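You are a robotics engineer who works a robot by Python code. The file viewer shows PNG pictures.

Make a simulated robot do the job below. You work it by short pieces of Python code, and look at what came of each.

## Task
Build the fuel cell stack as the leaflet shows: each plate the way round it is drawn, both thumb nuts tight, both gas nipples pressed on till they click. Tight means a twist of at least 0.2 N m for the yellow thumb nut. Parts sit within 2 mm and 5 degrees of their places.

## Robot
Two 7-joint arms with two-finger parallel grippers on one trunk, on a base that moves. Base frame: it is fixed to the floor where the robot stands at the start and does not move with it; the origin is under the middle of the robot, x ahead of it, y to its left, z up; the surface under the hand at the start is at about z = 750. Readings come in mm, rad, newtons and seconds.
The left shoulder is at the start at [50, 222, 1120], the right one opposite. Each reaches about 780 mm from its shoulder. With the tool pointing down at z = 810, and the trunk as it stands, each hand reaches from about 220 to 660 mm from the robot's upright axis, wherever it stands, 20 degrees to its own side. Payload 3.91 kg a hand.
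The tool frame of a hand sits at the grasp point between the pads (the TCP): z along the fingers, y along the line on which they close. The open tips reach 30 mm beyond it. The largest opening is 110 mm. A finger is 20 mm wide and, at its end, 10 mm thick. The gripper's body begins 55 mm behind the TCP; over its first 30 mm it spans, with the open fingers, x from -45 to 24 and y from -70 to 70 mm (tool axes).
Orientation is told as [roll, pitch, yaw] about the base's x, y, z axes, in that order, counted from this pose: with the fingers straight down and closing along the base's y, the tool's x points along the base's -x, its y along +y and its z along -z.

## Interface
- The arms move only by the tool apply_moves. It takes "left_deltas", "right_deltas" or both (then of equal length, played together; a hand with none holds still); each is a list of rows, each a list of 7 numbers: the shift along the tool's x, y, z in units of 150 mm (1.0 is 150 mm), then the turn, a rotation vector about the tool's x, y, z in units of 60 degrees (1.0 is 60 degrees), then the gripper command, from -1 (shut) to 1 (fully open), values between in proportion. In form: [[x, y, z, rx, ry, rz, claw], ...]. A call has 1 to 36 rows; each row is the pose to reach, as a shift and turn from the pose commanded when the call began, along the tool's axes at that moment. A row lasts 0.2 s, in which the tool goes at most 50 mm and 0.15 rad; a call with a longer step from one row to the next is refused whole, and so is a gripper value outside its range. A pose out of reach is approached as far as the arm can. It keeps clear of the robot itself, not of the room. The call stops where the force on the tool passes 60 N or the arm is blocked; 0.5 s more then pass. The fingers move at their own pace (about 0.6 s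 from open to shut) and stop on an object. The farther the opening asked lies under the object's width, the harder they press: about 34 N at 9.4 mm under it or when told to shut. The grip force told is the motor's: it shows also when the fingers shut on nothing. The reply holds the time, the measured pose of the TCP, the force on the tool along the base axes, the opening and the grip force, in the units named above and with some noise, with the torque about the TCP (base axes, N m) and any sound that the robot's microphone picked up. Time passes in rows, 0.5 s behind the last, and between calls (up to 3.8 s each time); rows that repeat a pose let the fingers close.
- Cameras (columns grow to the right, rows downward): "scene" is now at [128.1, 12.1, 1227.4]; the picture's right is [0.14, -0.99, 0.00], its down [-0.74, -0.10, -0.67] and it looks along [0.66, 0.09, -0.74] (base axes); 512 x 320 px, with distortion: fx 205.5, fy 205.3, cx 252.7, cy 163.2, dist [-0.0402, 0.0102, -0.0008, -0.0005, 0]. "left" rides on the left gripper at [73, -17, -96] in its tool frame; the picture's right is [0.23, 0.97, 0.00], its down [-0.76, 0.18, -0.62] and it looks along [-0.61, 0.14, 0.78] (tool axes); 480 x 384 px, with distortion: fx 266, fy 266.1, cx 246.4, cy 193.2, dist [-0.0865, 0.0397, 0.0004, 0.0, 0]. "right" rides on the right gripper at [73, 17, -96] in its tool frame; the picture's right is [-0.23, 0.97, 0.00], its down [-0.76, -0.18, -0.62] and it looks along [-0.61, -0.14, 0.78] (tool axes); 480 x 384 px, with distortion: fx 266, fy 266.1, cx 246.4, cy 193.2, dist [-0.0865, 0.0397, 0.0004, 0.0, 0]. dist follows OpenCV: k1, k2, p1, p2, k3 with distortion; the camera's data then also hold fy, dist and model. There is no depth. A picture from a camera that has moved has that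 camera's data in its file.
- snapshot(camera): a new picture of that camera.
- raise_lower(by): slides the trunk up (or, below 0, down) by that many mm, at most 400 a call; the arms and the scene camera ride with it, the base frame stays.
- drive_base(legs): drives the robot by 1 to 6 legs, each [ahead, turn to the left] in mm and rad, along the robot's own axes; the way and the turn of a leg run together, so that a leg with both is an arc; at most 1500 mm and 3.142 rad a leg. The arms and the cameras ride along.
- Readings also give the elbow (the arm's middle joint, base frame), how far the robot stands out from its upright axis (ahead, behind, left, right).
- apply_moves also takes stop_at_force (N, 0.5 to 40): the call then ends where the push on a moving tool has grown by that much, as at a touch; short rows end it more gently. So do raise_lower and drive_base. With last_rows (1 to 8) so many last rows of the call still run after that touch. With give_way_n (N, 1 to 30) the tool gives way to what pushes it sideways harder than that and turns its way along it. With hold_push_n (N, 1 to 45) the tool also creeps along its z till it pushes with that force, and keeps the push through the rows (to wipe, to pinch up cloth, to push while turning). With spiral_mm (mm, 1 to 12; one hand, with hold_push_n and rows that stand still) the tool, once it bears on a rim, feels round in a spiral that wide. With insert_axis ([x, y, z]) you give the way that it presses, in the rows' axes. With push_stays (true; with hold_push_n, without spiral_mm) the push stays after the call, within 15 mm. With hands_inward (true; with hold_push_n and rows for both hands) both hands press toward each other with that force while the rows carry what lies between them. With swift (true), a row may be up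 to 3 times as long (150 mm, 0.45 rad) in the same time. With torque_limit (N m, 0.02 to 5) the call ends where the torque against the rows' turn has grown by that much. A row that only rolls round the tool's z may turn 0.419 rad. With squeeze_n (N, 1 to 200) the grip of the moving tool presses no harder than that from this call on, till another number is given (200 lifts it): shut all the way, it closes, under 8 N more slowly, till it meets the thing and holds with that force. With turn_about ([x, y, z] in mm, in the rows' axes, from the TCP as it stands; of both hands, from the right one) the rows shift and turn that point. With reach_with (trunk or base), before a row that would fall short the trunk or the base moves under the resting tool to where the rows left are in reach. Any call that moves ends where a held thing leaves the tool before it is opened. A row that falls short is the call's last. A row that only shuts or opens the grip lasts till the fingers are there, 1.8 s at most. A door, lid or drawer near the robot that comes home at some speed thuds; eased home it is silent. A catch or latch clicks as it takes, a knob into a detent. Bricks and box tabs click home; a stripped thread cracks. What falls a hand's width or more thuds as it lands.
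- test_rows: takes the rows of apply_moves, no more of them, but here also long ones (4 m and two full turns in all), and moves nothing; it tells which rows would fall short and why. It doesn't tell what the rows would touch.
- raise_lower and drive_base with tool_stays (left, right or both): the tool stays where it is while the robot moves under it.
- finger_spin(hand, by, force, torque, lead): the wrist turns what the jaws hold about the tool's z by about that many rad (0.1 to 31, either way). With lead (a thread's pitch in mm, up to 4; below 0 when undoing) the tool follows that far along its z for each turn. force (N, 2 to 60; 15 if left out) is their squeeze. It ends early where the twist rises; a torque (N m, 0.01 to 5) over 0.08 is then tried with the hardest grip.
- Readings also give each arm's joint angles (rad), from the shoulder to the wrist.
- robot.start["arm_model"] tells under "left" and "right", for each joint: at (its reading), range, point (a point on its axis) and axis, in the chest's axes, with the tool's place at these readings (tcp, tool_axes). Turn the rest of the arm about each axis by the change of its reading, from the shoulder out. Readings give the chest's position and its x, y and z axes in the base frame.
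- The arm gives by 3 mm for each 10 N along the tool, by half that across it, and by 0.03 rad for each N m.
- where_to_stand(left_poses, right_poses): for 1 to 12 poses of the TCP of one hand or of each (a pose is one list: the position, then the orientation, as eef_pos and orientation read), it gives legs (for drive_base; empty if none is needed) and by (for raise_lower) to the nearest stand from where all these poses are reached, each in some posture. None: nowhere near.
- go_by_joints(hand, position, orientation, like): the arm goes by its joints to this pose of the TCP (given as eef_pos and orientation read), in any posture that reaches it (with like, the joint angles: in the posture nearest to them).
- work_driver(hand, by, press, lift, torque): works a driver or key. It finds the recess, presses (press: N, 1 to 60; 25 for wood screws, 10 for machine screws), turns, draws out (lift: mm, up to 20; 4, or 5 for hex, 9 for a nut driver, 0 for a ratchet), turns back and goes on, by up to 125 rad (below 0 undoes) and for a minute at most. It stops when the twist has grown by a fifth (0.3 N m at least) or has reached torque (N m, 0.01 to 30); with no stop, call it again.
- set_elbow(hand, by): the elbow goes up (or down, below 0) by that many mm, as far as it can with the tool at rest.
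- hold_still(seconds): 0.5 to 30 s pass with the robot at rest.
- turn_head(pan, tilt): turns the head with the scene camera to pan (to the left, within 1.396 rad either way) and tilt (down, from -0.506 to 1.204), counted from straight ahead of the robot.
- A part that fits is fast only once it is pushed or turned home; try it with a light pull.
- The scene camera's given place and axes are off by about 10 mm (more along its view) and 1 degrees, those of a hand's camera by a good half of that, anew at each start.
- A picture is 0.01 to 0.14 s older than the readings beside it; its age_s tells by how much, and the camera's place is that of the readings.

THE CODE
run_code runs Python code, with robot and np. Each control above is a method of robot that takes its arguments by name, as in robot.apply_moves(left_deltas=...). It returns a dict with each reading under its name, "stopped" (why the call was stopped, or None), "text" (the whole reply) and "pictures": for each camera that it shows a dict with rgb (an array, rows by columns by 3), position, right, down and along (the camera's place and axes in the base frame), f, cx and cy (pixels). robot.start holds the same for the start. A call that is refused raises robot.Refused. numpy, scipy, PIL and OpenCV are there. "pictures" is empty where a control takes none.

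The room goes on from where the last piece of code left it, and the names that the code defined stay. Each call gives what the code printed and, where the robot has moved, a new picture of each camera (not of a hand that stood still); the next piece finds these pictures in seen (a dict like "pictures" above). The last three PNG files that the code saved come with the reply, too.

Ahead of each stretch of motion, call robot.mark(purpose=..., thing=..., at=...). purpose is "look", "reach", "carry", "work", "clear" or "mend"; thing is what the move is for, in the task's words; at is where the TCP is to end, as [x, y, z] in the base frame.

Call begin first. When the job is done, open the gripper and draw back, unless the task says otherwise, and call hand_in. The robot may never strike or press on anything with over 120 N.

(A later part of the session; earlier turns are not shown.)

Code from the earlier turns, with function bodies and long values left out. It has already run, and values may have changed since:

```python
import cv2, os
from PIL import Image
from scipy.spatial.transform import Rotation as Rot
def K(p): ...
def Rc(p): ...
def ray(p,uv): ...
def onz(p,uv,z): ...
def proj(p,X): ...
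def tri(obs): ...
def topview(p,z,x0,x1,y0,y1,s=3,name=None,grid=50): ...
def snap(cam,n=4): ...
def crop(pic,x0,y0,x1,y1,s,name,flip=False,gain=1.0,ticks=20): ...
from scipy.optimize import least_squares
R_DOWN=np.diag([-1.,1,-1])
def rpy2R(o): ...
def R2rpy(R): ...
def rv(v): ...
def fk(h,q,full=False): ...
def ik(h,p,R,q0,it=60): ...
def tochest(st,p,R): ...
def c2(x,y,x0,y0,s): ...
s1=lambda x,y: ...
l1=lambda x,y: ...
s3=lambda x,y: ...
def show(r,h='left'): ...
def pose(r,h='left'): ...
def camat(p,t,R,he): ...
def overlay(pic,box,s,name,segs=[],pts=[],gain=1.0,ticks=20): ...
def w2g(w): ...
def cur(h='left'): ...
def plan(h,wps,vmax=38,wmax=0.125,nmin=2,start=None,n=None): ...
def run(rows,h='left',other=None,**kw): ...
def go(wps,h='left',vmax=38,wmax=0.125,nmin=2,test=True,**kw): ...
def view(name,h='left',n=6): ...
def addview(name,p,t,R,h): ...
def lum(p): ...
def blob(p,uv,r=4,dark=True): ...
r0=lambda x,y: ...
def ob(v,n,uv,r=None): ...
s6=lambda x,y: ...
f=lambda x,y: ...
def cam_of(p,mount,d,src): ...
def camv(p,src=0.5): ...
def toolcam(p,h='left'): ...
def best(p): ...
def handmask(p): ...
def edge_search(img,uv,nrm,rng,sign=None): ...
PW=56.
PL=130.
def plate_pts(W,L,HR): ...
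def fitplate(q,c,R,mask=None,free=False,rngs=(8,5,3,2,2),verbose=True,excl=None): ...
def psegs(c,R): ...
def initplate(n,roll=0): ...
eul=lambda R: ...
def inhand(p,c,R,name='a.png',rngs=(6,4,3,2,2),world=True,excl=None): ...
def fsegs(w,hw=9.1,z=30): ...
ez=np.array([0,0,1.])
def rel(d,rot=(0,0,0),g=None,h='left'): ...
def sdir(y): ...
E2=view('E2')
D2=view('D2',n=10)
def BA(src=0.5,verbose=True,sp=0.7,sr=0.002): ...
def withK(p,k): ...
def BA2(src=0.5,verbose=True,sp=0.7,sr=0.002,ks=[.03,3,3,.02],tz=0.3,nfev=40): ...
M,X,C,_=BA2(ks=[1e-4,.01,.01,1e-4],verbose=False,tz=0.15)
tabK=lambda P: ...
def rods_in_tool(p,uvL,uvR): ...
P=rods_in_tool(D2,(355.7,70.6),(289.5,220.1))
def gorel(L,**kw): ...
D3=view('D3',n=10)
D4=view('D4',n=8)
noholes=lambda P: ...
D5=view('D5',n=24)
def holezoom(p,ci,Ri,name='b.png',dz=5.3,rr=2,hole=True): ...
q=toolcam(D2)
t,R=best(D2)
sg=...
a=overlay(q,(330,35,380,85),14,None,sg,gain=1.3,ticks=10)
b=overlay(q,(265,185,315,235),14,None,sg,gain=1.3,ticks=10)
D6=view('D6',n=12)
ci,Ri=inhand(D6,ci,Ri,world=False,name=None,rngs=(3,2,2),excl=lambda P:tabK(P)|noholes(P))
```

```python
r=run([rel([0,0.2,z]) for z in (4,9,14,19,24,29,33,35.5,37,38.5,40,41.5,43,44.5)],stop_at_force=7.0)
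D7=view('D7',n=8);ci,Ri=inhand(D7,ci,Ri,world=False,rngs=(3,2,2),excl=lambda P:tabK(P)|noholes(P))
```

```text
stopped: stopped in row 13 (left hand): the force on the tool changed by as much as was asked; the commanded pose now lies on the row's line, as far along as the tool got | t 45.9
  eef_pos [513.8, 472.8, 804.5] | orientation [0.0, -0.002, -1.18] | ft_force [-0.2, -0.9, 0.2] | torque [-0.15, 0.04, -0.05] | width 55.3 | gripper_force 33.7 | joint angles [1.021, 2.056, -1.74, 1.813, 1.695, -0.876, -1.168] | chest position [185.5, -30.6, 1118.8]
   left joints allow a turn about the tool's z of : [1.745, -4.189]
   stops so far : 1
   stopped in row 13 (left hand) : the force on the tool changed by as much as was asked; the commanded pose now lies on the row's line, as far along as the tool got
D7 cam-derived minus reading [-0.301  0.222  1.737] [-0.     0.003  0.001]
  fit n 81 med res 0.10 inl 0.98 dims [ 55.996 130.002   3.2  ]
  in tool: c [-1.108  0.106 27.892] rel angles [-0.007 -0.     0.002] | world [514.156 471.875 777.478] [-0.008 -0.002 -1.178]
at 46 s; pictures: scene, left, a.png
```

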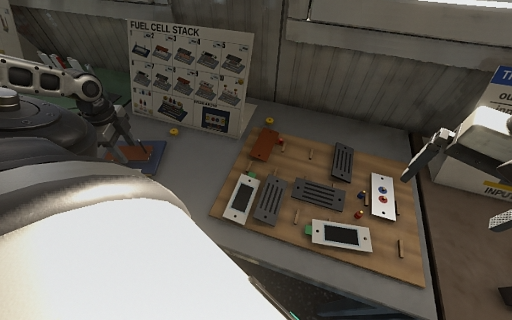

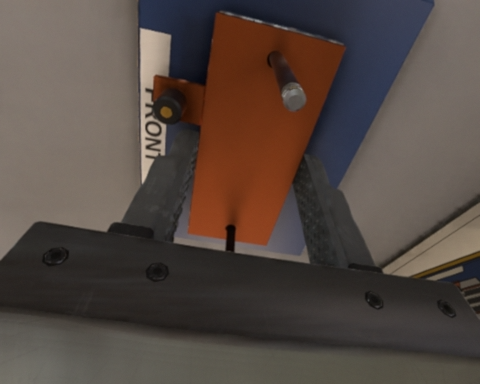

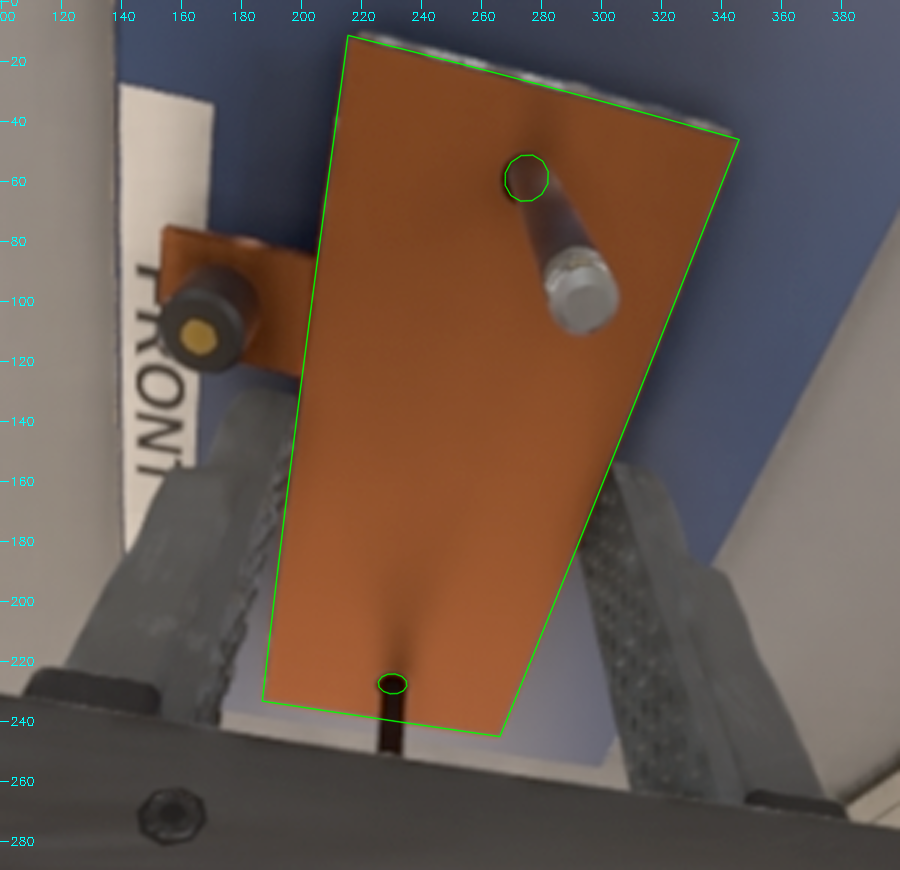

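```python
t,R=cur()
robot.mark(purpose='clear',thing='copper plate with the black terminal',at=list(map(float,t+75*ez)))
g=w2g(68)
r=run([rel([0,0,0],g=g)]+[rel([0,0,-z],g=g) for z in (6,25,50,68,75)])
D8=view('D8',n=12)
overlay(camv(D8),(100,0,400,260),4,'a.png',pts=[X[n] for n in X if n[0] in 'rbn'],gain=1.3)
```

```text
stopped: None | t 47.8
  eef_pos [515.3, 471.9, 880.4] | orientation [0.0, -0.002, -1.18] | ft_force [0.0, -0.6, 0.0] | torque [0.0, -0.03, -0.02] | width 68.4 | gripper_force 0.1 | joint angles [1.012, 2.192, -1.527, 1.887, 1.768, -1.082, -1.204] | chest position [185.5, -30.6, 1118.8]
   left joints allow a turn about the tool's z of : [1.745, -4.887]
   stops so far : 1
D8 cam-derived minus reading [-1.45  -0.023  0.154] [-0.001  0.001 -0.   ]
at 48 s; pictures: scene, left, a.png
```

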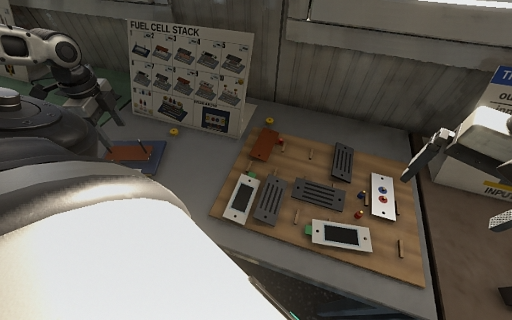

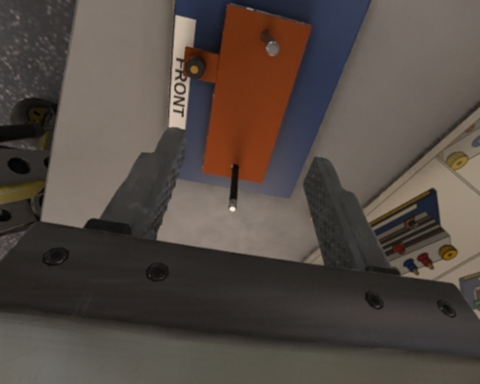

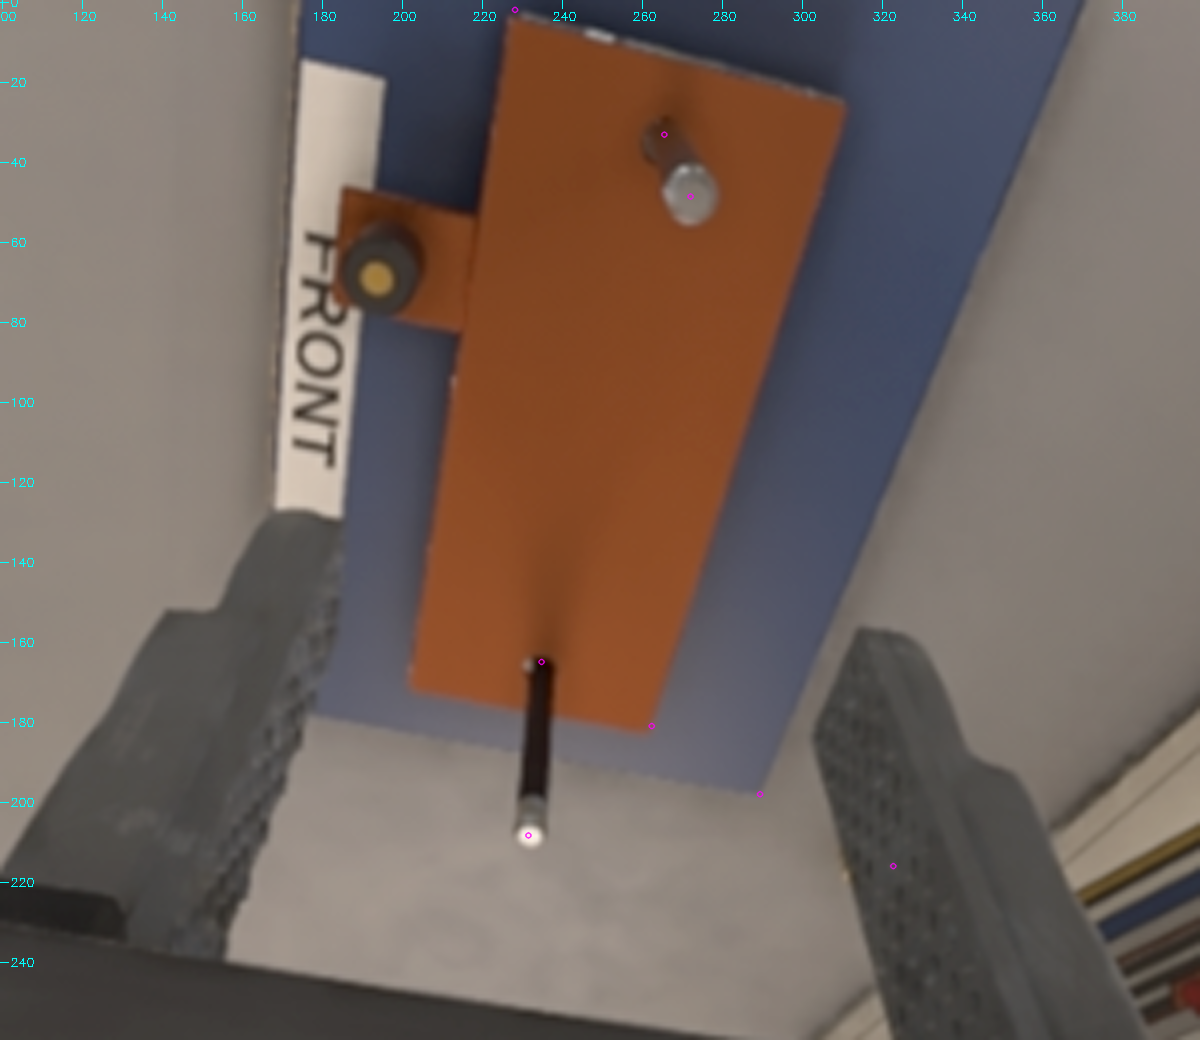

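```python
uvR=blob(D8,(231.8,208.3),4,dark=False);print(uvR)
P=rods_in_tool(D8,(271.8,48.9),uvR);t,R=best(D8);print(P,t+P@R.T)
up=R.T@ez;ex=(P[1]-P[0])/106;Rs=np.c_[ex,np.cross(up,ex),up];cs=P.mean(0)
print('stack world',t+R@cs,eul(R@Rs))
SW=(np.array([514.4,471.9,835.0]),rv([0,0,-1.178]))
q=toolcam(D8);img=cv2.GaussianBlur(D8['rgb'].astype(np.float32),(0,0),0.5)
f=lambda x,y:c2(x,y,100,0,4)
EP=[];ET=[]
def backp(uv,z):
    d=ray(q,uv)@Rs;o=Rs.T@(q['position']-cs);return o+d*((z-o[2])/d[:,2])[:,None]
for name,pieces,ax,ext,n in [('label in',[((385,90),(377,180)),((360,335),(343,505))],1,(-48,48),40),('label end',[((310,61),(378,77))],0,None,10),('back',[((1070,30),(770,780))],1,(-86,86),50),('far',[((335,718),(500,748)),((570,760),(745,791))],0,(-60,52),50)]:
    Q=[]
    for a,b in pieces:
        a=f(*a);b=f(*b);uv=np.linspace(a,b,20);d=(b-a)/np.linalg.norm(b-a);nr=np.tile([-d[1],d[0]],(20,1));o,g=edge_search(img,uv,nr,2);Q.append(backp(uv+o[:,None]*nr,-73))
    Q=np.vstack(Q);co=np.polyfit(Q[:,1-ax],Q[:,ax],1);print(name,co,Q[:,1-ax].min(),Q[:,1-ax].max(),np.std(np.polyval(co,Q[:,1-ax])-Q[:,ax]))
    ext=ext or (Q[:,1-ax].min(),Q[:,1-ax].max())
    for s in np.linspace(*ext,n):
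        p_=np.array([0,0,-73.]);p_[1-ax]=s;p_[ax]=np.polyval(co,s);EP.append(p_);ET.append(np.eye(3)[1-ax])
EP=np.array(EP);ET=np.array(ET)
def boxmask(m,q,c,R,lo,hi):
    P=np.array([[x,y,z] for x in(lo[0],hi[0]) for y in(lo[1],hi[1]) for z in(lo[2],hi[2])]);cv2.fillConvexPoly(m,cv2.convexHull(proj(q,c+P@R.T).astype(np.int32)),1)
def locate(p,held=None,tabs=(),name=None,red=False):
    q=toolcam(p);t,Rt=best(p);c=Rt.T@(SW[0]-t);R=Rt.T@SW[1];c0=c.copy();R0_=R.copy()
    m=np.zeros(p['rgb'].shape[:2],np.uint8)
    if held is not None:
        boxmask(m,q,*held,(-65,-28,-8),(65,28,0))
        for lo,hi in tabs: boxmask(m,q,*held,lo,hi)
    boxmask(m,q,c,R,(-36,-53,-61),(-14,-28,-42));boxmask(m,q,c,R,(-65,-28,-61),(65,28,-15))
    if red: boxmask(m,q,c,R,(14,-53,-32),(36,-28,-8))
    mask=(cv2.dilate(m,np.ones((9,9),np.uint8))>0)|handmask(p)
    img=cv2.GaussianBlur(p['rgb'].astype(np.float32),(0,0),0.5)
    for rng in (4,2.5,2):
        uv=proj(q,c+EP@R.T);d=proj(q,c+(EP+.1*ET)@R.T)-uv;d/=np.linalg.norm(d,axis=1)[:,None];nr=np.c_[-d[:,1],d[:,0]]
        ok=(uv[:,0]>3)&(uv[:,0]<475)&(uv[:,1]>3)&(uv[:,1]<380);ok[ok]&=~mask[uv[ok,1].round().astype(int),uv[ok,0].round().astype(int)]
        o,g=edge_search(img,uv[ok],nr[ok],rng);tg=uv[ok]+o[:,None]*nr[ok];wt=np.clip(g/25,0,1)
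        def res(x):
            cc=c+x[:3];RR=rv(x[3:])@R
            return np.r_[wt*((proj(q,cc+EP[ok]@RR.T)-tg)*nr[ok]).sum(1)/0.3,(cc-c0)/[1.5,1.5,0.8],Rot.from_matrix(RR@R0_.T).as_rotvec()/[.0015,.0015,.004]]
        s=least_squares(res,np.zeros(6),loss='soft_l1',f_scale=1.5,x_scale=[1,1,1,.01,.01,.01]);c=c+s.x[:3];R=rv(s.x[3:])@R
    print('  stack in tool',c,eul(R_DOWN@R),'vs readings',c-c0,'n',ok.sum(),'res %.2f'%(0.3*np.median(np.abs(s.fun[:-6]))))
    if held is not None:
        print('  rods minus holes',c-held[0],'rot',Rot.from_matrix(R@held[1].T).as_rotvec())
    if name: overlay(q,(100,0,420,290),3,name,psegs(*held) if held else [],list(c+EP[ok]@R.T)+[c+53*R[:,0],c-53*R[:,0]],gain=1.3)
    return c,R
TK=[((-36,-53,-3),(-14,-28,16))]
for p in (D3,D4,D5,D6,D7):
    c_,R_=locate(p,(ci,Ri),TK,name='a.png' if p is D5 else None);print('     tips px',proj(toolcam(p),[c_-53*R_[:,0],c_+53*R_[:,0]]).ravel())
```

```text
[231.996 208.685]
[[ 53.024  -0.463  45.277]
 [-52.973   0.275  45.519]] [[493.961 520.631 835.079]
 [535.001 422.899 835.079]]
stack world [514.481 471.765 835.079] [ 0.    -0.    -1.173]
label in [ -0.005 -48.768] -47.93519722511964 32.267099653729005 0.04125503808432722
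label end [  0.004 -49.489] -61.381836314593215 -49.57566684127006 0.030791765355573066
back [-0.005 65.09 ] -82.4946168912863 84.83252202669217 0.0999279962816299
far [ 0.007 90.633] -46.229605980894846 60.5600893758007 0.38085745084235906
  stack in tool [-1.264  0.368 34.117] [-0.     0.002  0.006] vs readings [-0.093 -0.215  0.311] n 47 res 0.06
  rods minus holes [-0.156  0.262  6.225] rot [-0.007  0.002 -0.004]
     tips px [273.915  56.563 231.483 221.124]
  stack in tool [-1.68   0.23  22.304] [0.    0.002 0.006] vs readings [ 0.93  -0.585 -0.028] n 45 res 0.04
  rods minus holes [-0.572  0.124 -5.588] rot [-0.007  0.002 -0.004]
     tips px [275.618  63.204 230.275 234.187]
  stack in tool [-1.653  0.041 22.011] [-0.001  0.002  0.006] vs readings [ 0.981 -0.509 -0.034] n 45 res 0.06
  rods minus holes [-0.545 -0.065 -5.882] rot [-0.006  0.002 -0.004]
     tips px [275.267  63.189 229.972 234.44 ]
  stack in tool [-0.783 -0.128  9.122] [-0.001  0.002  0.004] vs readings [0.287 0.28  0.005] n 44 res 0.07
  rods minus holes [  0.325  -0.235 -18.77 ] rot [-0.007  0.002 -0.002]
     tips px [278.587  68.334 228.727 248.974]
  stack in tool [ -0.462  -0.059 -28.688] [0.001 0.001 0.006] vs readings [ 0.804 -0.332  0.941] n 43 res 0.06
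  rods minus holes [  0.645  -0.165 -56.581] rot [-0.008  0.001 -0.004]
     tips px [292.532 101.702 225.099 306.789]
at 48 s; pictures: a.png
```

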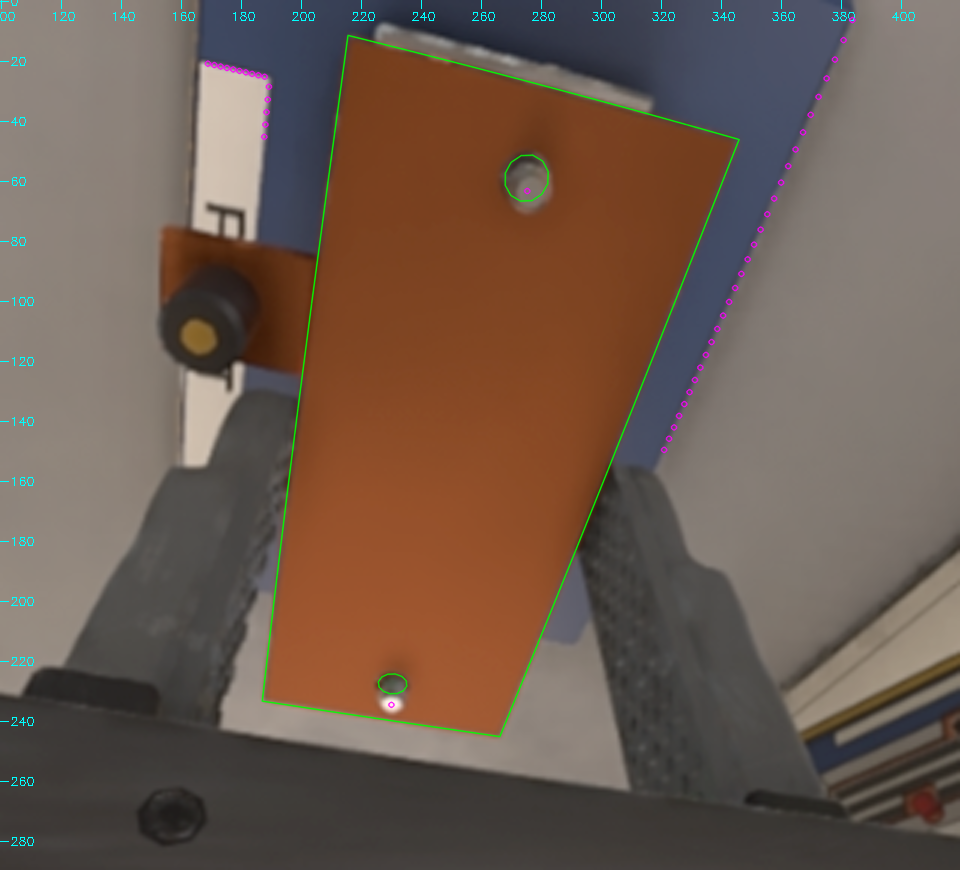

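```python
EP=(EP-[0,0.25,0])@rv([0,0,0.0048]).T
c,Rp=initplate('g1',0.19)
c,Rp=fitplate(C['R0'],c,Rp,rngs=(2,1.5),excl=lambda P:(P[:,0]<-60)|((P[:,1]>20)&(P[:,0]<0)));print(c,eul(Rp))
c,Rp=initplate('g1',0.18)
Rg=Rp@R_DOWN;tg=c+Rp[:,2]*(24+32)
robot.mark(purpose='reach',thing='first graphite plate',at=list(map(float,c+Rp[:,2]*25)))
rows=plan('left',[([545,230,880],rpy2R([0.04,0,-0.5])),(tg,Rg,w2g(66))])
print(len(rows),robot.test_rows(left_deltas=rows)['text'])
r=run(rows)
G1=view('G1');ci,Ri=inhand(G1,c,Rp)
```

```text
fit n 111 med res 0.12 inl 0.93 dims [ 56.    129.999   2.864]
[541.563  35.549 771.352] [ 0.223 -0.006  0.067]
14 every row is in reach
stopped: None | t 51.0
  eef_pos [540.1, 24.8, 827.8] | orientation [0.18, -0.004, 0.068] | ft_force [-0.1, 0.2, 1.0] | torque [0.02, 0.06, -0.02] | width 65.3 | gripper_force 0.1 | joint angles [1.047, 0.757, -1.384, 2.157, 1.185, -1.803, 1.751] | chest position [185.5, -30.6, 1119.1]
   left joints allow a turn about the tool's z of : [4.887, -1.222]
   stops so far : 1
G1 cam-derived minus reading [-0.734  0.549  0.016] [-0.001 -0.001  0.001]
  fit n 152 med res 0.13 inl 0.87 dims [ 54.552 130.001   3.297]
  in tool: c [-1.507 -0.666 54.41 ] rel angles [ 0.046  0.024 -0.003] | world [540.85   34.227 774.159] [0.226 0.02  0.069]
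at 51 s; pictures: scene, left, a.png
```

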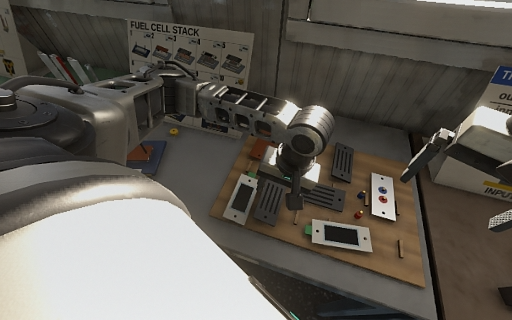

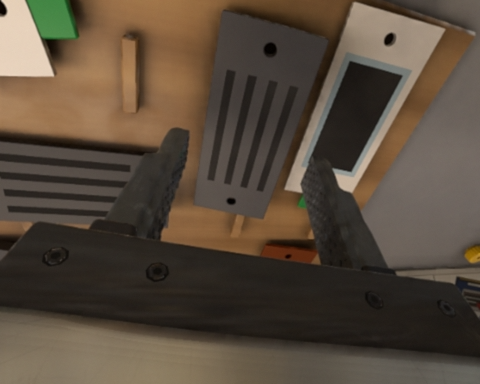

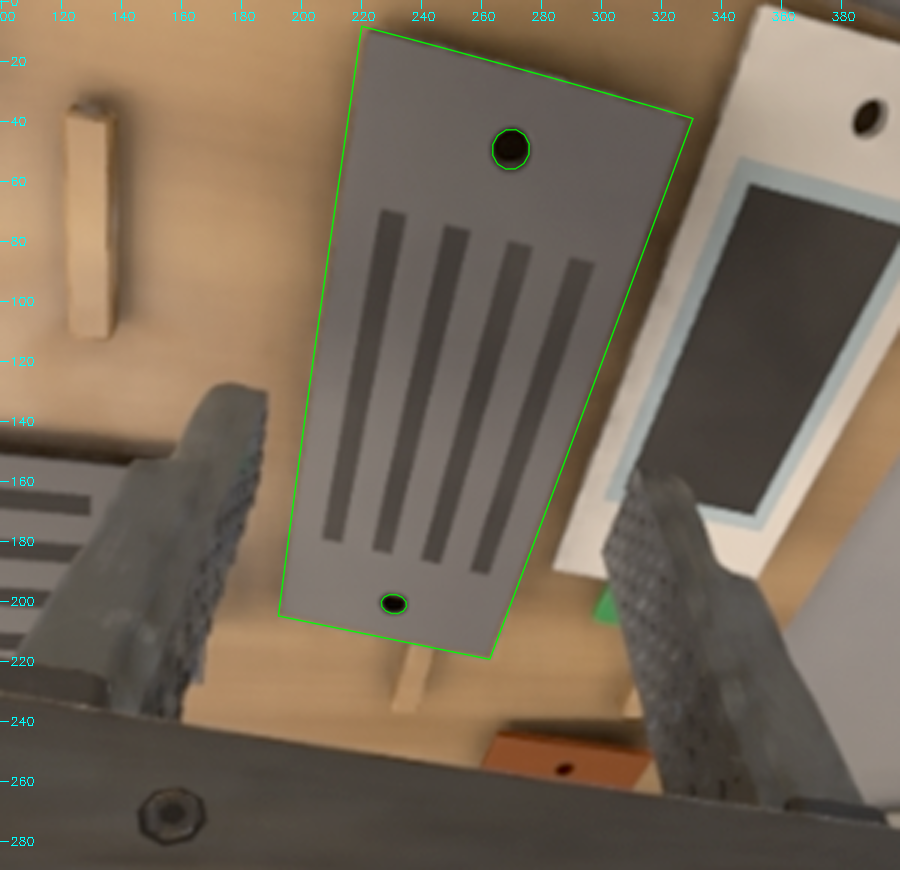

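```python
HR=3.5
def fitplate(q,c,R,mask=None,free=False,rngs=(8,5,3,2,2),verbose=True,excl=None):
    img=cv2.GaussianBlur((255*(q['rgb']/255.)**2.2).astype(np.float32),(0,0),0.5);c=np.array(c,float)
    P,Tn,kind=plate_pts(PW,PL,HR)
    for rng in rngs:
        uv=proj(q,c+P@R.T);d=proj(q,c+(P+.1*Tn)@R.T)-uv;d/=np.linalg.norm(d,axis=1)[:,None];nr=np.c_[-d[:,1],d[:,0]]
        ok=(uv[:,0]>3)&(uv[:,0]<img.shape[1]-4)&(uv[:,1]>3)&(uv[:,1]<img.shape[0]-4)
        if rng>3.5: ok&=kind<2
        if excl is not None: ok&=~excl(P)
        if mask is not None: ok[ok]&=~mask[uv[ok,1].round().astype(int),uv[ok,0].round().astype(int)]
        o,g=edge_search(img,uv[ok],nr[ok],rng);tg=uv[ok]+o[:,None]*nr[ok];wt=np.clip(g/5,0,1)*np.where(kind[ok]==2,1.2,1)
        def res(x): return wt*((proj(q,c+x[:3]+P[ok]@(rv(x[3:6])@R).T)-tg)*nr[ok]).sum(1)
        s=least_squares(res,np.zeros(6),loss='cauchy' if rng<4 else 'soft_l1',f_scale=0.4 if rng<4 else 0.7,x_scale=[1,1,1,.02,.02,.02])
        c=c+s.x[:3];R=rv(s.x[3:6])@R
    if verbose:print('  fit n',ok.sum(),'med res %.2f'%np.median(np.abs(s.fun)),'inl %.2f'%(np.abs(s.fun)<.5).mean())
    return c,R
ci,Ri=inhand(G1,ci,Ri,world=False,rngs=(3,2,2),name=None)
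for p in (E2,D3,D5): inhand(p,np.array([-1.1,0.1,28]),R_DOWN.copy(),world=False,rngs=(3,2,2),name=None,excl=lambda P:tabK(P)|noholes(P))
cm,Rm=inhand(G1,*initplate('m1',0.2),rngs=(3,2,2),name=None,excl=lambda P:P[:,1]<-27)
```

```text
fit n 152 med res 0.27 inl 0.72
  in tool: c [-2.095 -0.468 57.128] rel angles [ 0.039 -0.01  -0.007] | world [541.4    34.946 771.523] [ 0.219 -0.013  0.06 ]
  fit n 82 med res 0.08 inl 0.90
  in tool: c [-1.537 -0.496 27.814] rel angles [ 0.012 -0.007  0.003] | world [575.196 260.742 752.56 ] [ 0.008 -0.005 -0.708]
  fit n 70 med res 0.09 inl 0.96
  in tool: c [-1.119  0.075 28.231] rel angles [ 0.009 -0.018 -0.001] | world [513.904 471.763 840.574] [ 0.01 -0.02 -1.18]
  fit n 73 med res 0.11 inl 0.93
  in tool: c [-1.09   0.108 28.143] rel angles [ 0.002 -0.01  -0.   ] | world [513.415 473.149 828.898] [ 0.003 -0.012 -1.181]
  fit n 72 med res 0.04 inl 1.00
  in tool: c [17.058 67.988 73.996] rel angles [0.004 0.006 0.011] | world [517.506 103.842 767.06 ] [ 0.183 -0.     0.08 ]
at 51 s; pictures: none, as the robot has not moved
```

```python
def grasp_target(p,ci,Ri,ztop,roll=None,dx=0,pitch=None):
    """tool-frame move that puts the plate's top middle at (dx,0,ztop)"""
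    t,Rt=best(p);e=eul(Rt@Ri)
    if roll is not None:e[0]=roll
    if pitch is not None:e[1]=pitch
    Rn=Rt.T@Rot.from_euler('xyz',e).as_matrix()@R_DOWN
    return ci-Rn@[dx,0,ztop],Rot.from_matrix(Rn).as_rotvec()
d,w=grasp_target(G1,ci,Ri,25.9,roll=0.205,pitch=0);print(d,w)
r=gorel([(d-[0,0,10],w,w2g(63)),(d,w)],vmax=10)
G2=view('G2');ci,Ri=inhand(G2,np.array([0,0,26]),R_DOWN.copy(),world=False,rngs=(4,3,2,2))
```

```text
[-2.159 -1.13  31.236] [-0.026  0.003  0.009]
stopped: None | t 52.3
  eef_pos [541.6, 31.0, 796.0] | orientation [0.205, -0.005, 0.057] | ft_force [0.5, -0.1, -0.7] | torque [0.02, 0.02, -0.03] | width 62.3 | gripper_force 0.0 | joint angles [0.998, 0.75, -1.431, 2.103, 1.11, -1.761, 1.71] | chest position [185.5, -30.6, 1119.1]
   left joints allow a turn about the tool's z of : [4.887, -1.396]
   stops so far : 1
G2 cam-derived minus reading [-0.198 -1.551  0.335] [-0.002  0.002  0.001]
  fit n 124 med res 0.25 inl 0.69
  in tool: c [ 0.049 -0.097 25.695] rel angles [ 0.016 -0.005  0.005] | world [541.26   35.33  770.985] [ 0.22  -0.01   0.061]
at 52 s; pictures: scene, left, a.png
```

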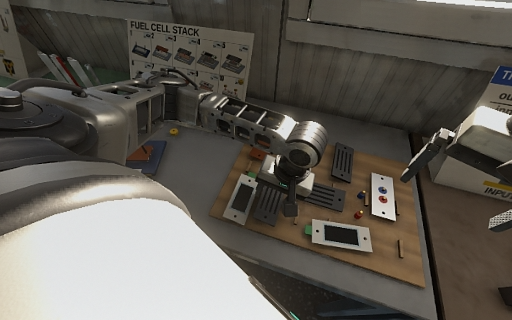

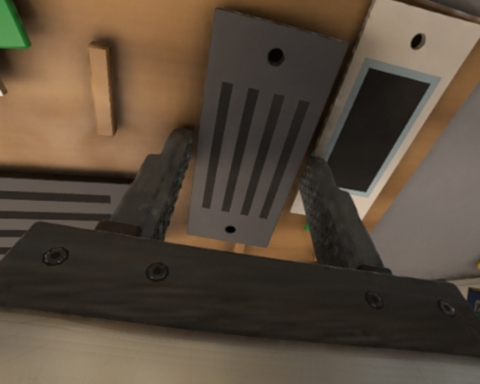

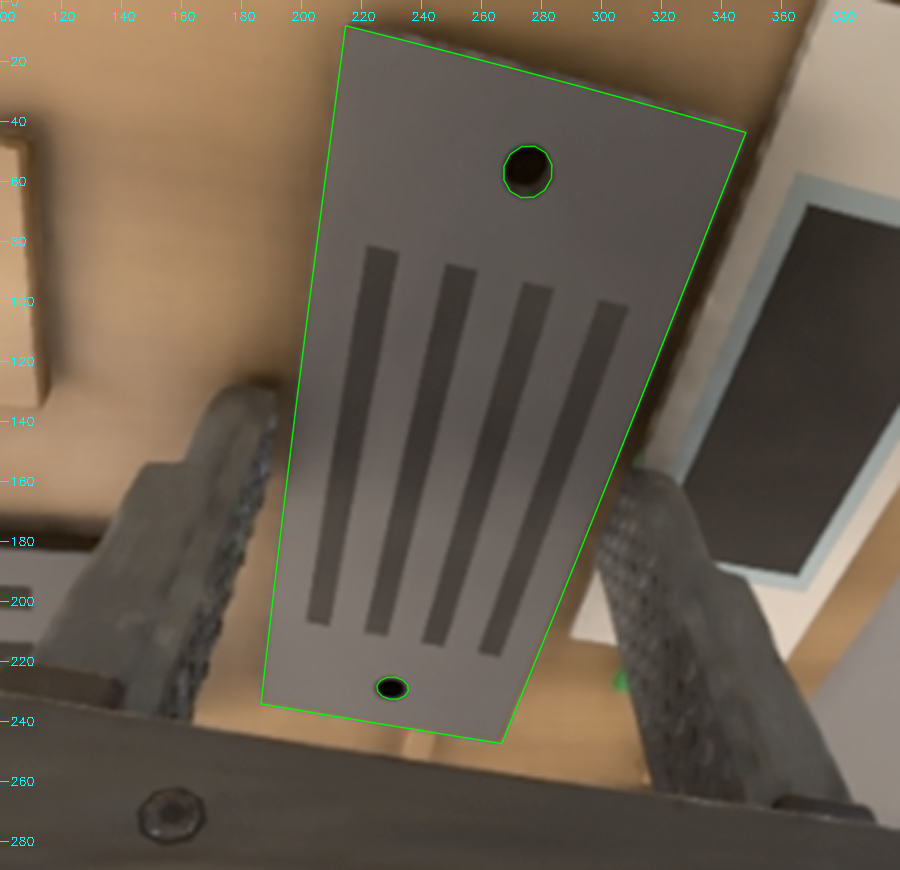

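```python
r=run([rel([0,0,0.8],g=-1)]*2)
t,R=cur()
robot.mark(purpose='carry',thing='first graphite plate',at=[514.4,471.9,810])
r=go([(t+[0,3,30],rpy2R([0.12,0,0.03]))],vmax=14,wmax=0.05)
G3=view('G3');ci,Ri=inhand(G3,ci,Ri,world=False,rngs=(4,3,2,2))
```

```text
stopped: None | t 53.1
  eef_pos [541.6, 31.0, 795.9] | orientation [0.203, -0.003, 0.059] | ft_force [0.0, 0.6, 3.9] | torque [-0.03, 0.0, 0.01] | width 55.3 | gripper_force 33.5 | joint angles [0.997, 0.752, -1.431, 2.103, 1.108, -1.759, 1.71] | chest position [185.4, -30.6, 1119.1]
   left joints allow a turn about the tool's z of : [4.887, -1.396]
   stops so far : 1
stopped: None | t 54.3
  eef_pos [543.4, 33.5, 825.9] | orientation [0.123, 0.005, 0.03] | ft_force [-0.2, 0.2, -0.8] | torque [-0.01, -0.01, 0.02] | width 55.3 | gripper_force 34.2 | joint angles [1.025, 0.827, -1.36, 2.192, 1.175, -1.738, 1.672] | chest position [185.5, -30.5, 1119.1]
   left joints allow a turn about the tool's z of : [4.712, -1.396]
   stops so far : 1
G3 cam-derived minus reading [-1.907 -0.502  0.607] [-0.001 -0.002 -0.002]
  fit n 104 med res 0.19 inl 0.76
  in tool: c [ 0.565 -0.144 24.971] rel angles [ 0.039 -0.007  0.001] | world [541.696  36.135 801.404] [ 0.161 -0.003  0.029]
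at 54 s; pictures: scene, left, a.png
```

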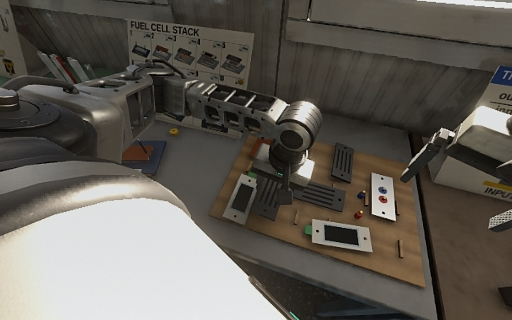

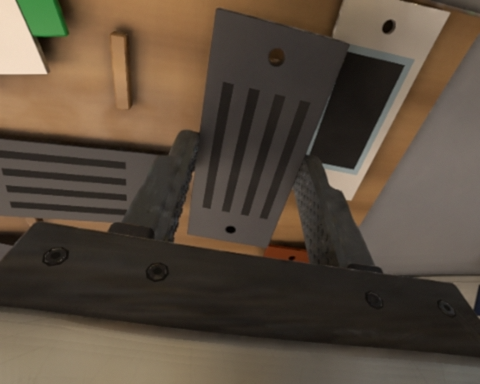

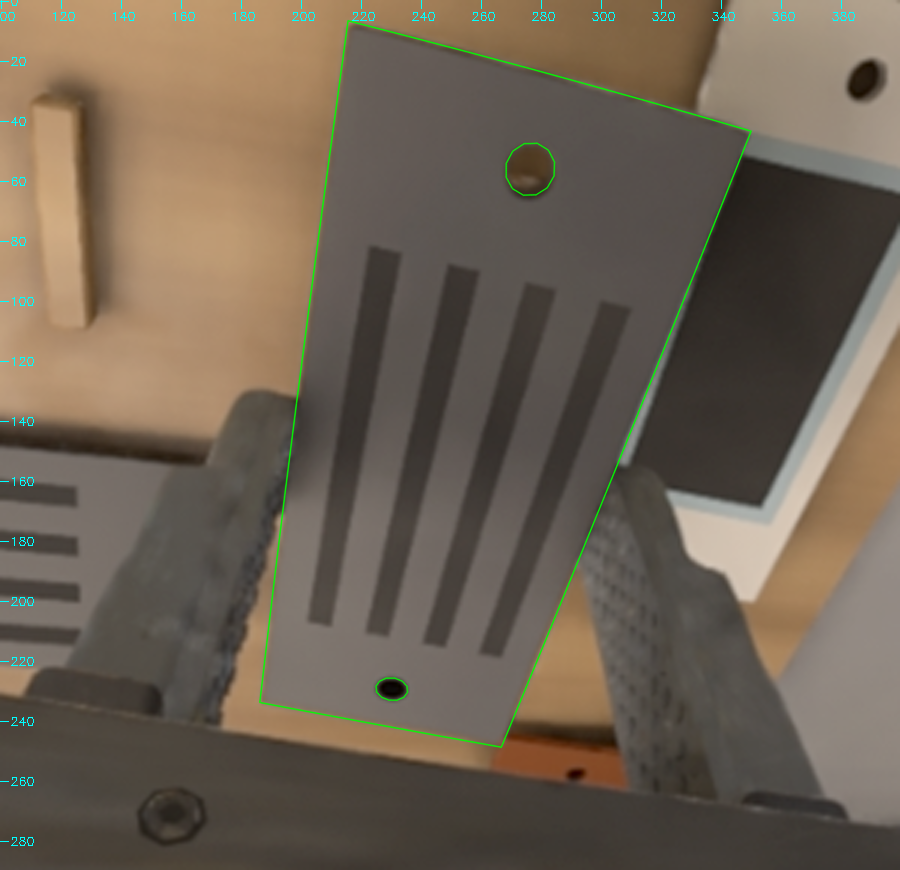

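```python
def rect_pts(cx,cy,hx,hy,nx,ny):
    P=[];T=[]
    for s in (1,-1):
        for x in np.linspace(-hx+1.5,hx-1.5,nx):P.append([cx+x,cy+s*hy,0]);T.append([1,0,0])
        for y in np.linspace(-hy+1.3,hy-1.3,ny):P.append([cx+s*hx,cy+y,0]);T.append([0,1,0])
    return np.array(P),np.array(T)
def model(kind,d):
    P,T,k=plate_pts(PW+d[0],PL+d[0],d[1]);w=np.where(k==2,1.0,0.5)
    ex=[]
    if kind=='g': ex=[rect_pts(0,y*d[2],d[3],d[4],14,4) for y in(-1.5,-.5,.5,1.5)]
    if kind=='m': ex=[rect_pts(0,0,d[2],d[3],30,20)]
    for a,b in ex: P=np.vstack([P,a]);T=np.vstack([T,b]);k=np.r_[k,[3]*len(a)];w=np.r_[w,[1.5]*len(a)]
    return P,T,k,w
MD={'g':np.array([0,3.5,11.2,38,2.2]),'m':np.array([0,3.5,37.5,16.5,0])}
def fitmodel(p,c,R,kind,free=False,rngs=(3,2,2),excl=None,name=None):
    q=toolcam(p);mask=handmask(p);img=cv2.GaussianBlur((255*(q['rgb']/255.)**2.2).astype(np.float32),(0,0),0.5);c=np.array(c,float);dm=MD[kind].copy()
    for rng in rngs:
        P,Tn,k,w=model(kind,dm)
        uv=proj(q,c+P@R.T);d=proj(q,c+(P+.1*Tn)@R.T)-uv;d/=np.linalg.norm(d,axis=1)[:,None];nr=np.c_[-d[:,1],d[:,0]]
        ok=(uv[:,0]>3)&(uv[:,0]<475)&(uv[:,1]>3)&(uv[:,1]<380)
        if excl is not None: ok&=~excl(P,k)
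        ok[ok]&=~mask[uv[ok,1].round().astype(int),uv[ok,0].round().astype(int)]
        o,g=edge_search(img,uv[ok],nr[ok],rng);tg=uv[ok]+o[:,None]*nr[ok];wt=np.clip(g/6,0,1)*w[ok]
        def res(x):
            Pp=model(kind,dm+x[6:])[0] if free else P
            return np.r_[wt*((proj(q,c+x[:3]+Pp[ok]@(rv(x[3:6])@R).T)-tg)*nr[ok]).sum(1),x[6:]*0.01]
        s=least_squares(res,np.zeros(11),loss='cauchy',f_scale=0.4,x_scale=[1,1,1,.02,.02,.02,1,1,1,1,1])
        c=c+s.x[:3];R=rv(s.x[3:6])@R;dm=dm+s.x[6:]
    t,Rt=best(p)
    print('  n',ok.sum(),'res %.2f'%np.median(np.abs(s.fun)),'in tool',c,eul(R_DOWN@R),'| world',t+Rt@c,eul(Rt@R),dm if free else '')
    if name: overlay(q,(100,0,400,290),3,name,psegs(c,R),gain=1.4)
    return (c,R,dm) if free else (c,R)
dms=[fitmodel(p,ci,Ri,'g',True,rngs=(3,3,2,2))[2] for p in(G2,G3)]
MD['g']=np.mean(dms,0)
for p in (G2,G3): c_,R_=fitmodel(p,ci,Ri,'g')
ci,Ri=c_,R_
```

```text
n 268 res 0.10 in tool [ 0.322 -0.313 24.709] [0.02  0.002 0.003] | world [541.007  34.903 771.906] [ 0.224 -0.003  0.061] [-0.565  3.659 12.006 38.093  2.552]
  n 248 res 0.11 in tool [ 0.343 -0.012 24.575] [0.024 0.002 0.002] | world [541.918  36.224 801.813] [0.147 0.006 0.031] [ 0.156  3.688 11.993 38.05   2.554]
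  n 266 res 0.11 in tool [ 0.284 -0.3   24.809] [0.021 0.    0.003] | world [541.044  34.938 771.811] [ 0.225 -0.004  0.06 ] 
  n 248 res 0.10 in tool [ 0.365 -0.023 24.504] [0.023 0.004 0.002] | world [541.896  36.203 801.882] [0.146 0.007 0.031]
at 54 s; pictures: none, as the robot has not moved
```

```python
def above_rods(ci,Ri,th,gap=3.5):
    Rt=SW[1]@Ri.T;return SW[0]+(th+gap)*ez-Rt@ci,Rt
def carry(ci,Ri,th,via,vmax=28,wmax=0.1,gap=3.5):
    tg,Rt=above_rods(ci,Ri,th,gap)
    rows=plan('left',via+[([540,325,tg[2]+10],rpy2R([0,0,-0.95])),(tg+[2,-22,7],Rt),(tg,Rt)],vmax,wmax)
    tx=robot.test_rows(left_deltas=rows)['text'];print(len(rows),tx);assert 'every row' in tx
    return run(rows)
r=carry(ci,Ri,8,[([552,190,858],rpy2R([0.03,0,-0.5]))])
G4=view('G4',n=10);ci,Ri=fitmodel(G4,ci,Ri,'g',excl=lambda P,k:k==2)
cs,Rs=locate(G4,(ci,Ri));holezoom(G4,ci,Ri,dz=(cs-ci)[2])
```

```text
18 every row is in reach
stopped: None | t 58.3
  eef_pos [515.2, 472.1, 871.3] | orientation [-0.024, 0.001, -1.181] | ft_force [0.0, -0.1, -1.2] | torque [0.0, 0.02, 0.01] | width 55.3 | gripper_force 34.0 | joint angles [1.059, 2.161, -1.564, 1.864, 1.744, -1.114, -1.192] | chest position [185.5, -30.6, 1118.8]
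   left joints allow a turn about the tool's z of : [1.745, -4.887]
   stops so far : 1
G4 cam-derived minus reading [-0.107 -0.138 -0.375] [0.    0.    0.001]
  n 216 res 0.08 in tool [ 0.409 -0.018 24.542] [0.023 0.003 0.001] | world [514.418 472.207 846.578] [-0.001  0.004 -1.179] 
  stack in tool [ 0.843  0.065 35.569] [ 0.024 -0.001 -0.   ] vs readings [ 0.725 -0.061 -0.551] n 56 res 0.05
  rods minus holes [ 0.434  0.083 11.027] rot [-0.001 -0.004  0.001]
at 58 s; pictures: scene, left, b.png
```

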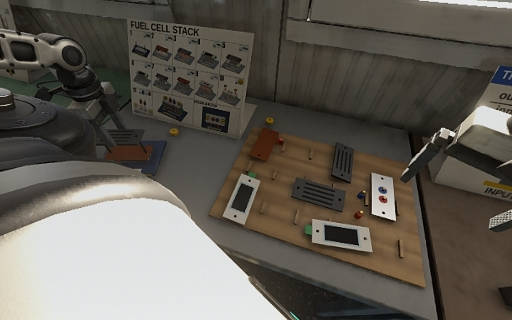

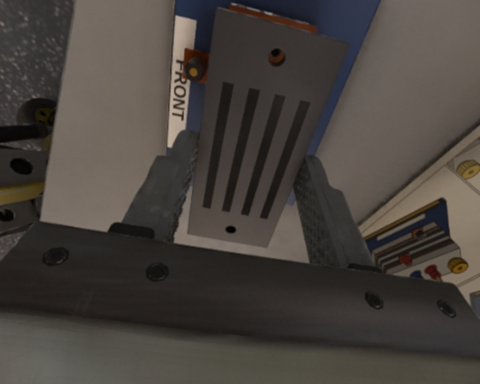

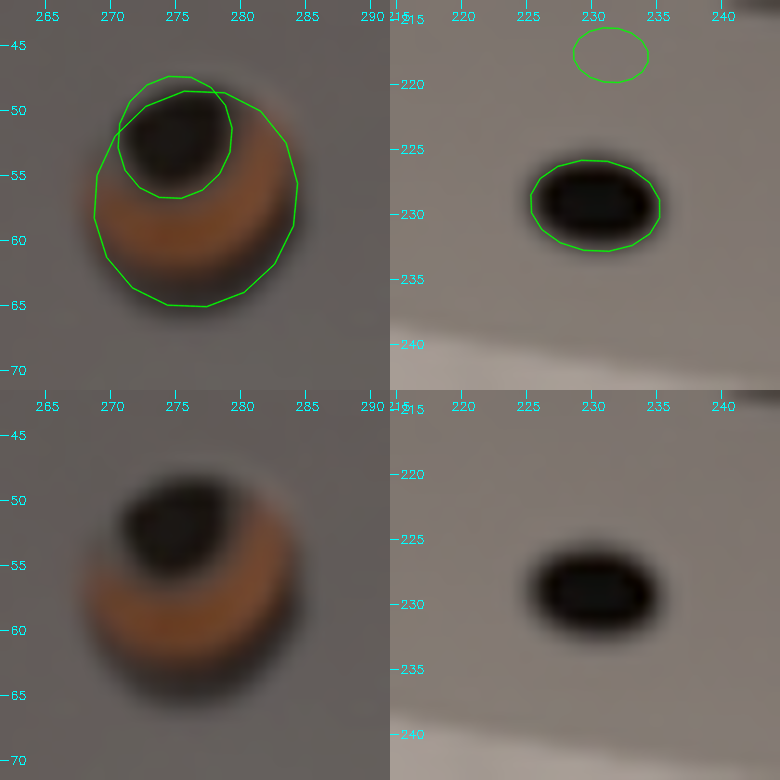

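```python
def insert(ci,Ri,cs,Rs,th,zseat,lat=None,f=5.0,yaw=True):
    dn=-Rs[:,2];e=cs-ci;h=e@dn;l=e-h*dn if lat is None else np.array(lat,float)
    gap=h-th;tot=gap+(835-zseat)
    w=Rot.from_matrix(Rs@Ri.T).as_rotvec();w=dn*(w@dn)*(1 if yaw else 0)
    zs=[];z=0
    while z<tot+4:
        st=1.0 if z<1 else 2.5 if z<gap+10 else 5 if z<tot-9 else 3 if z<tot-4 else 1.5
        z+=st;zs.append(z)
    print('lateral',l,'gap %.1f total %.1f'%(gap,tot),len(zs))
    t0=cur()[0];r=run([rel(l+dn*z,w) for z in zs],stop_at_force=f);print('  went',t0[2]-cur()[0][2]);return r
r=insert(ci,Ri,cs,Rs,8,777.3,lat=[0.3,-0.1,0],yaw=False)
G5=view('G5',n=8);ci,Ri=fitmodel(G5,ci,Ri,'g',excl=lambda P,k:k==2)
cs,Rs=locate(G5,(ci,Ri))
```

```text
lateral [ 0.3 -0.1  0. ] gap 3.0 total 60.7 20
stopped: stopped in row 18 (left hand): the force on the tool changed by as much as was asked; the commanded pose now lies on the row's line, as far along as the tool got | t 62.4
  eef_pos [514.5, 473.3, 810.8] | orientation [-0.022, -0.004, -1.18] | ft_force [0.0, -0.2, 0.2] | torque [0.03, 0.02, -0.04] | width 55.3 | gripper_force 34.1 | joint angles [1.049, 2.054, -1.731, 1.798, 1.712, -0.932, -1.185] | chest position [185.5, -30.7, 1118.7]
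   left joints allow a turn about the tool's z of : [1.745, -4.189]
   stops so far : 1
   stopped in row 18 (left hand) : the force on the tool changed by as much as was asked; the commanded pose now lies on the row's line, as far along as the tool got
  went 60.5
G5 cam-derived minus reading [1.512 0.696 1.395] [-0.004  0.001  0.   ]
  n 216 res 0.10 in tool [ 0.327  0.001 24.678] [0.024 0.001 0.001] | world [514.649 473.607 786.825] [ 0.001 -0.004 -1.179] 
  stack in tool [ -0.001  -1.889 -23.695] [0.023 0.005 0.001] vs readings [ 1.416  0.117 -0.24 ] n 43 res 0.05
  rods minus holes [ -0.328  -1.89  -48.373] rot [0.001 0.004 0.   ]
at 62 s; pictures: scene, left
```

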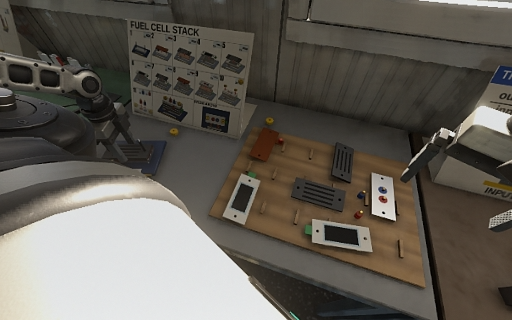

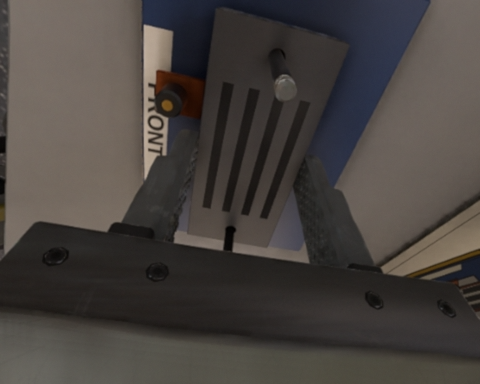

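```python
def release_and_go(thing,nxt,wps,at,w=68,vmax=38,wmax=0.125,other=None):
    t,R=cur();g=w2g(w)
    robot.mark(purpose='clear',thing=thing,at=list(map(float,[t[0],t[1],880])))
    run([rel([0,0,0],g=g)])
    robot.mark(purpose='reach',thing=nxt,at=list(map(float,at)))
    t,R=cur()
    rows=plan('left',[([t[0],t[1],max(t[2]+25,850)],R),([t[0]+2,t[1]-12,884],R)]+wps,vmax,wmax)
    a={}
    if other is not None:
        other=plan('right',other,n=len(rows));assert len(other)==len(rows);a['right_deltas']=other
    tx=robot.test_rows(left_deltas=rows,**a)['text'];print(len(rows),tx);assert 'every row' in tx
    return run(rows,other=other)
c,Rp=initplate('m1',0.183)
r=release_and_go('first graphite plate','first membrane plate',[([535,260,880],rpy2R([0,0,-0.5])),([517.5,104,820],rpy2R([0,0,0.08]),w2g(63))],[517.5,122,794])
M1=view('M1');t,Rt=best(M1)
ci,Ri,dm=fitmodel(M1,Rt.T@(c-t),Rt.T@Rp,'m',True,rngs=(4,3,2,2),name='a.png')
```

```text
stopped: None | t 63.0
  eef_pos [514.6, 473.3, 810.9] | orientation [-0.022, -0.004, -1.18] | ft_force [-0.4, 0.7, 0.2] | torque [-0.04, -0.01, 0.0] | width 68.3 | gripper_force 0.0 | joint angles [1.049, 2.054, -1.731, 1.798, 1.71, -0.932, -1.185] | chest position [185.5, -30.6, 1118.8]
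   left_mean force : [-0.21, 0.08, 0.19]
   right_mean force : [-0.15, 0.66, 0.23]
   left joints allow a turn about the tool's z of : [1.745, -4.189]
   stops so far : 1
14 every row is in reach
stopped: None | t 66.3
  eef_pos [517.8, 104.1, 822.1] | orientation [0.003, -0.002, 0.075] | ft_force [0.1, -0.4, -0.5] | torque [-0.02, -0.01, -0.01] | width 62.1 | gripper_force 0.1 | joint angles [0.888, 1.199, -1.321, 2.412, 1.121, -1.491, 1.599] | chest position [185.4, -30.6, 1119.5]
   left joints allow a turn about the tool's z of : [4.538, -1.396]
   stops so far : 1
M1 cam-derived minus reading [-1.185 -1.462 -1.581] [-0.004 -0.     0.001]
  n 252 res 0.06 in tool [-0.63   0.911 54.316] [0.187 0.001 0.002] | world [517.868 104.387 766.995] [ 0.188 -0.001  0.077] [-0.407  3.564 37.065 18.039  0.   ]
at 66 s; pictures: scene, left, a.png
```

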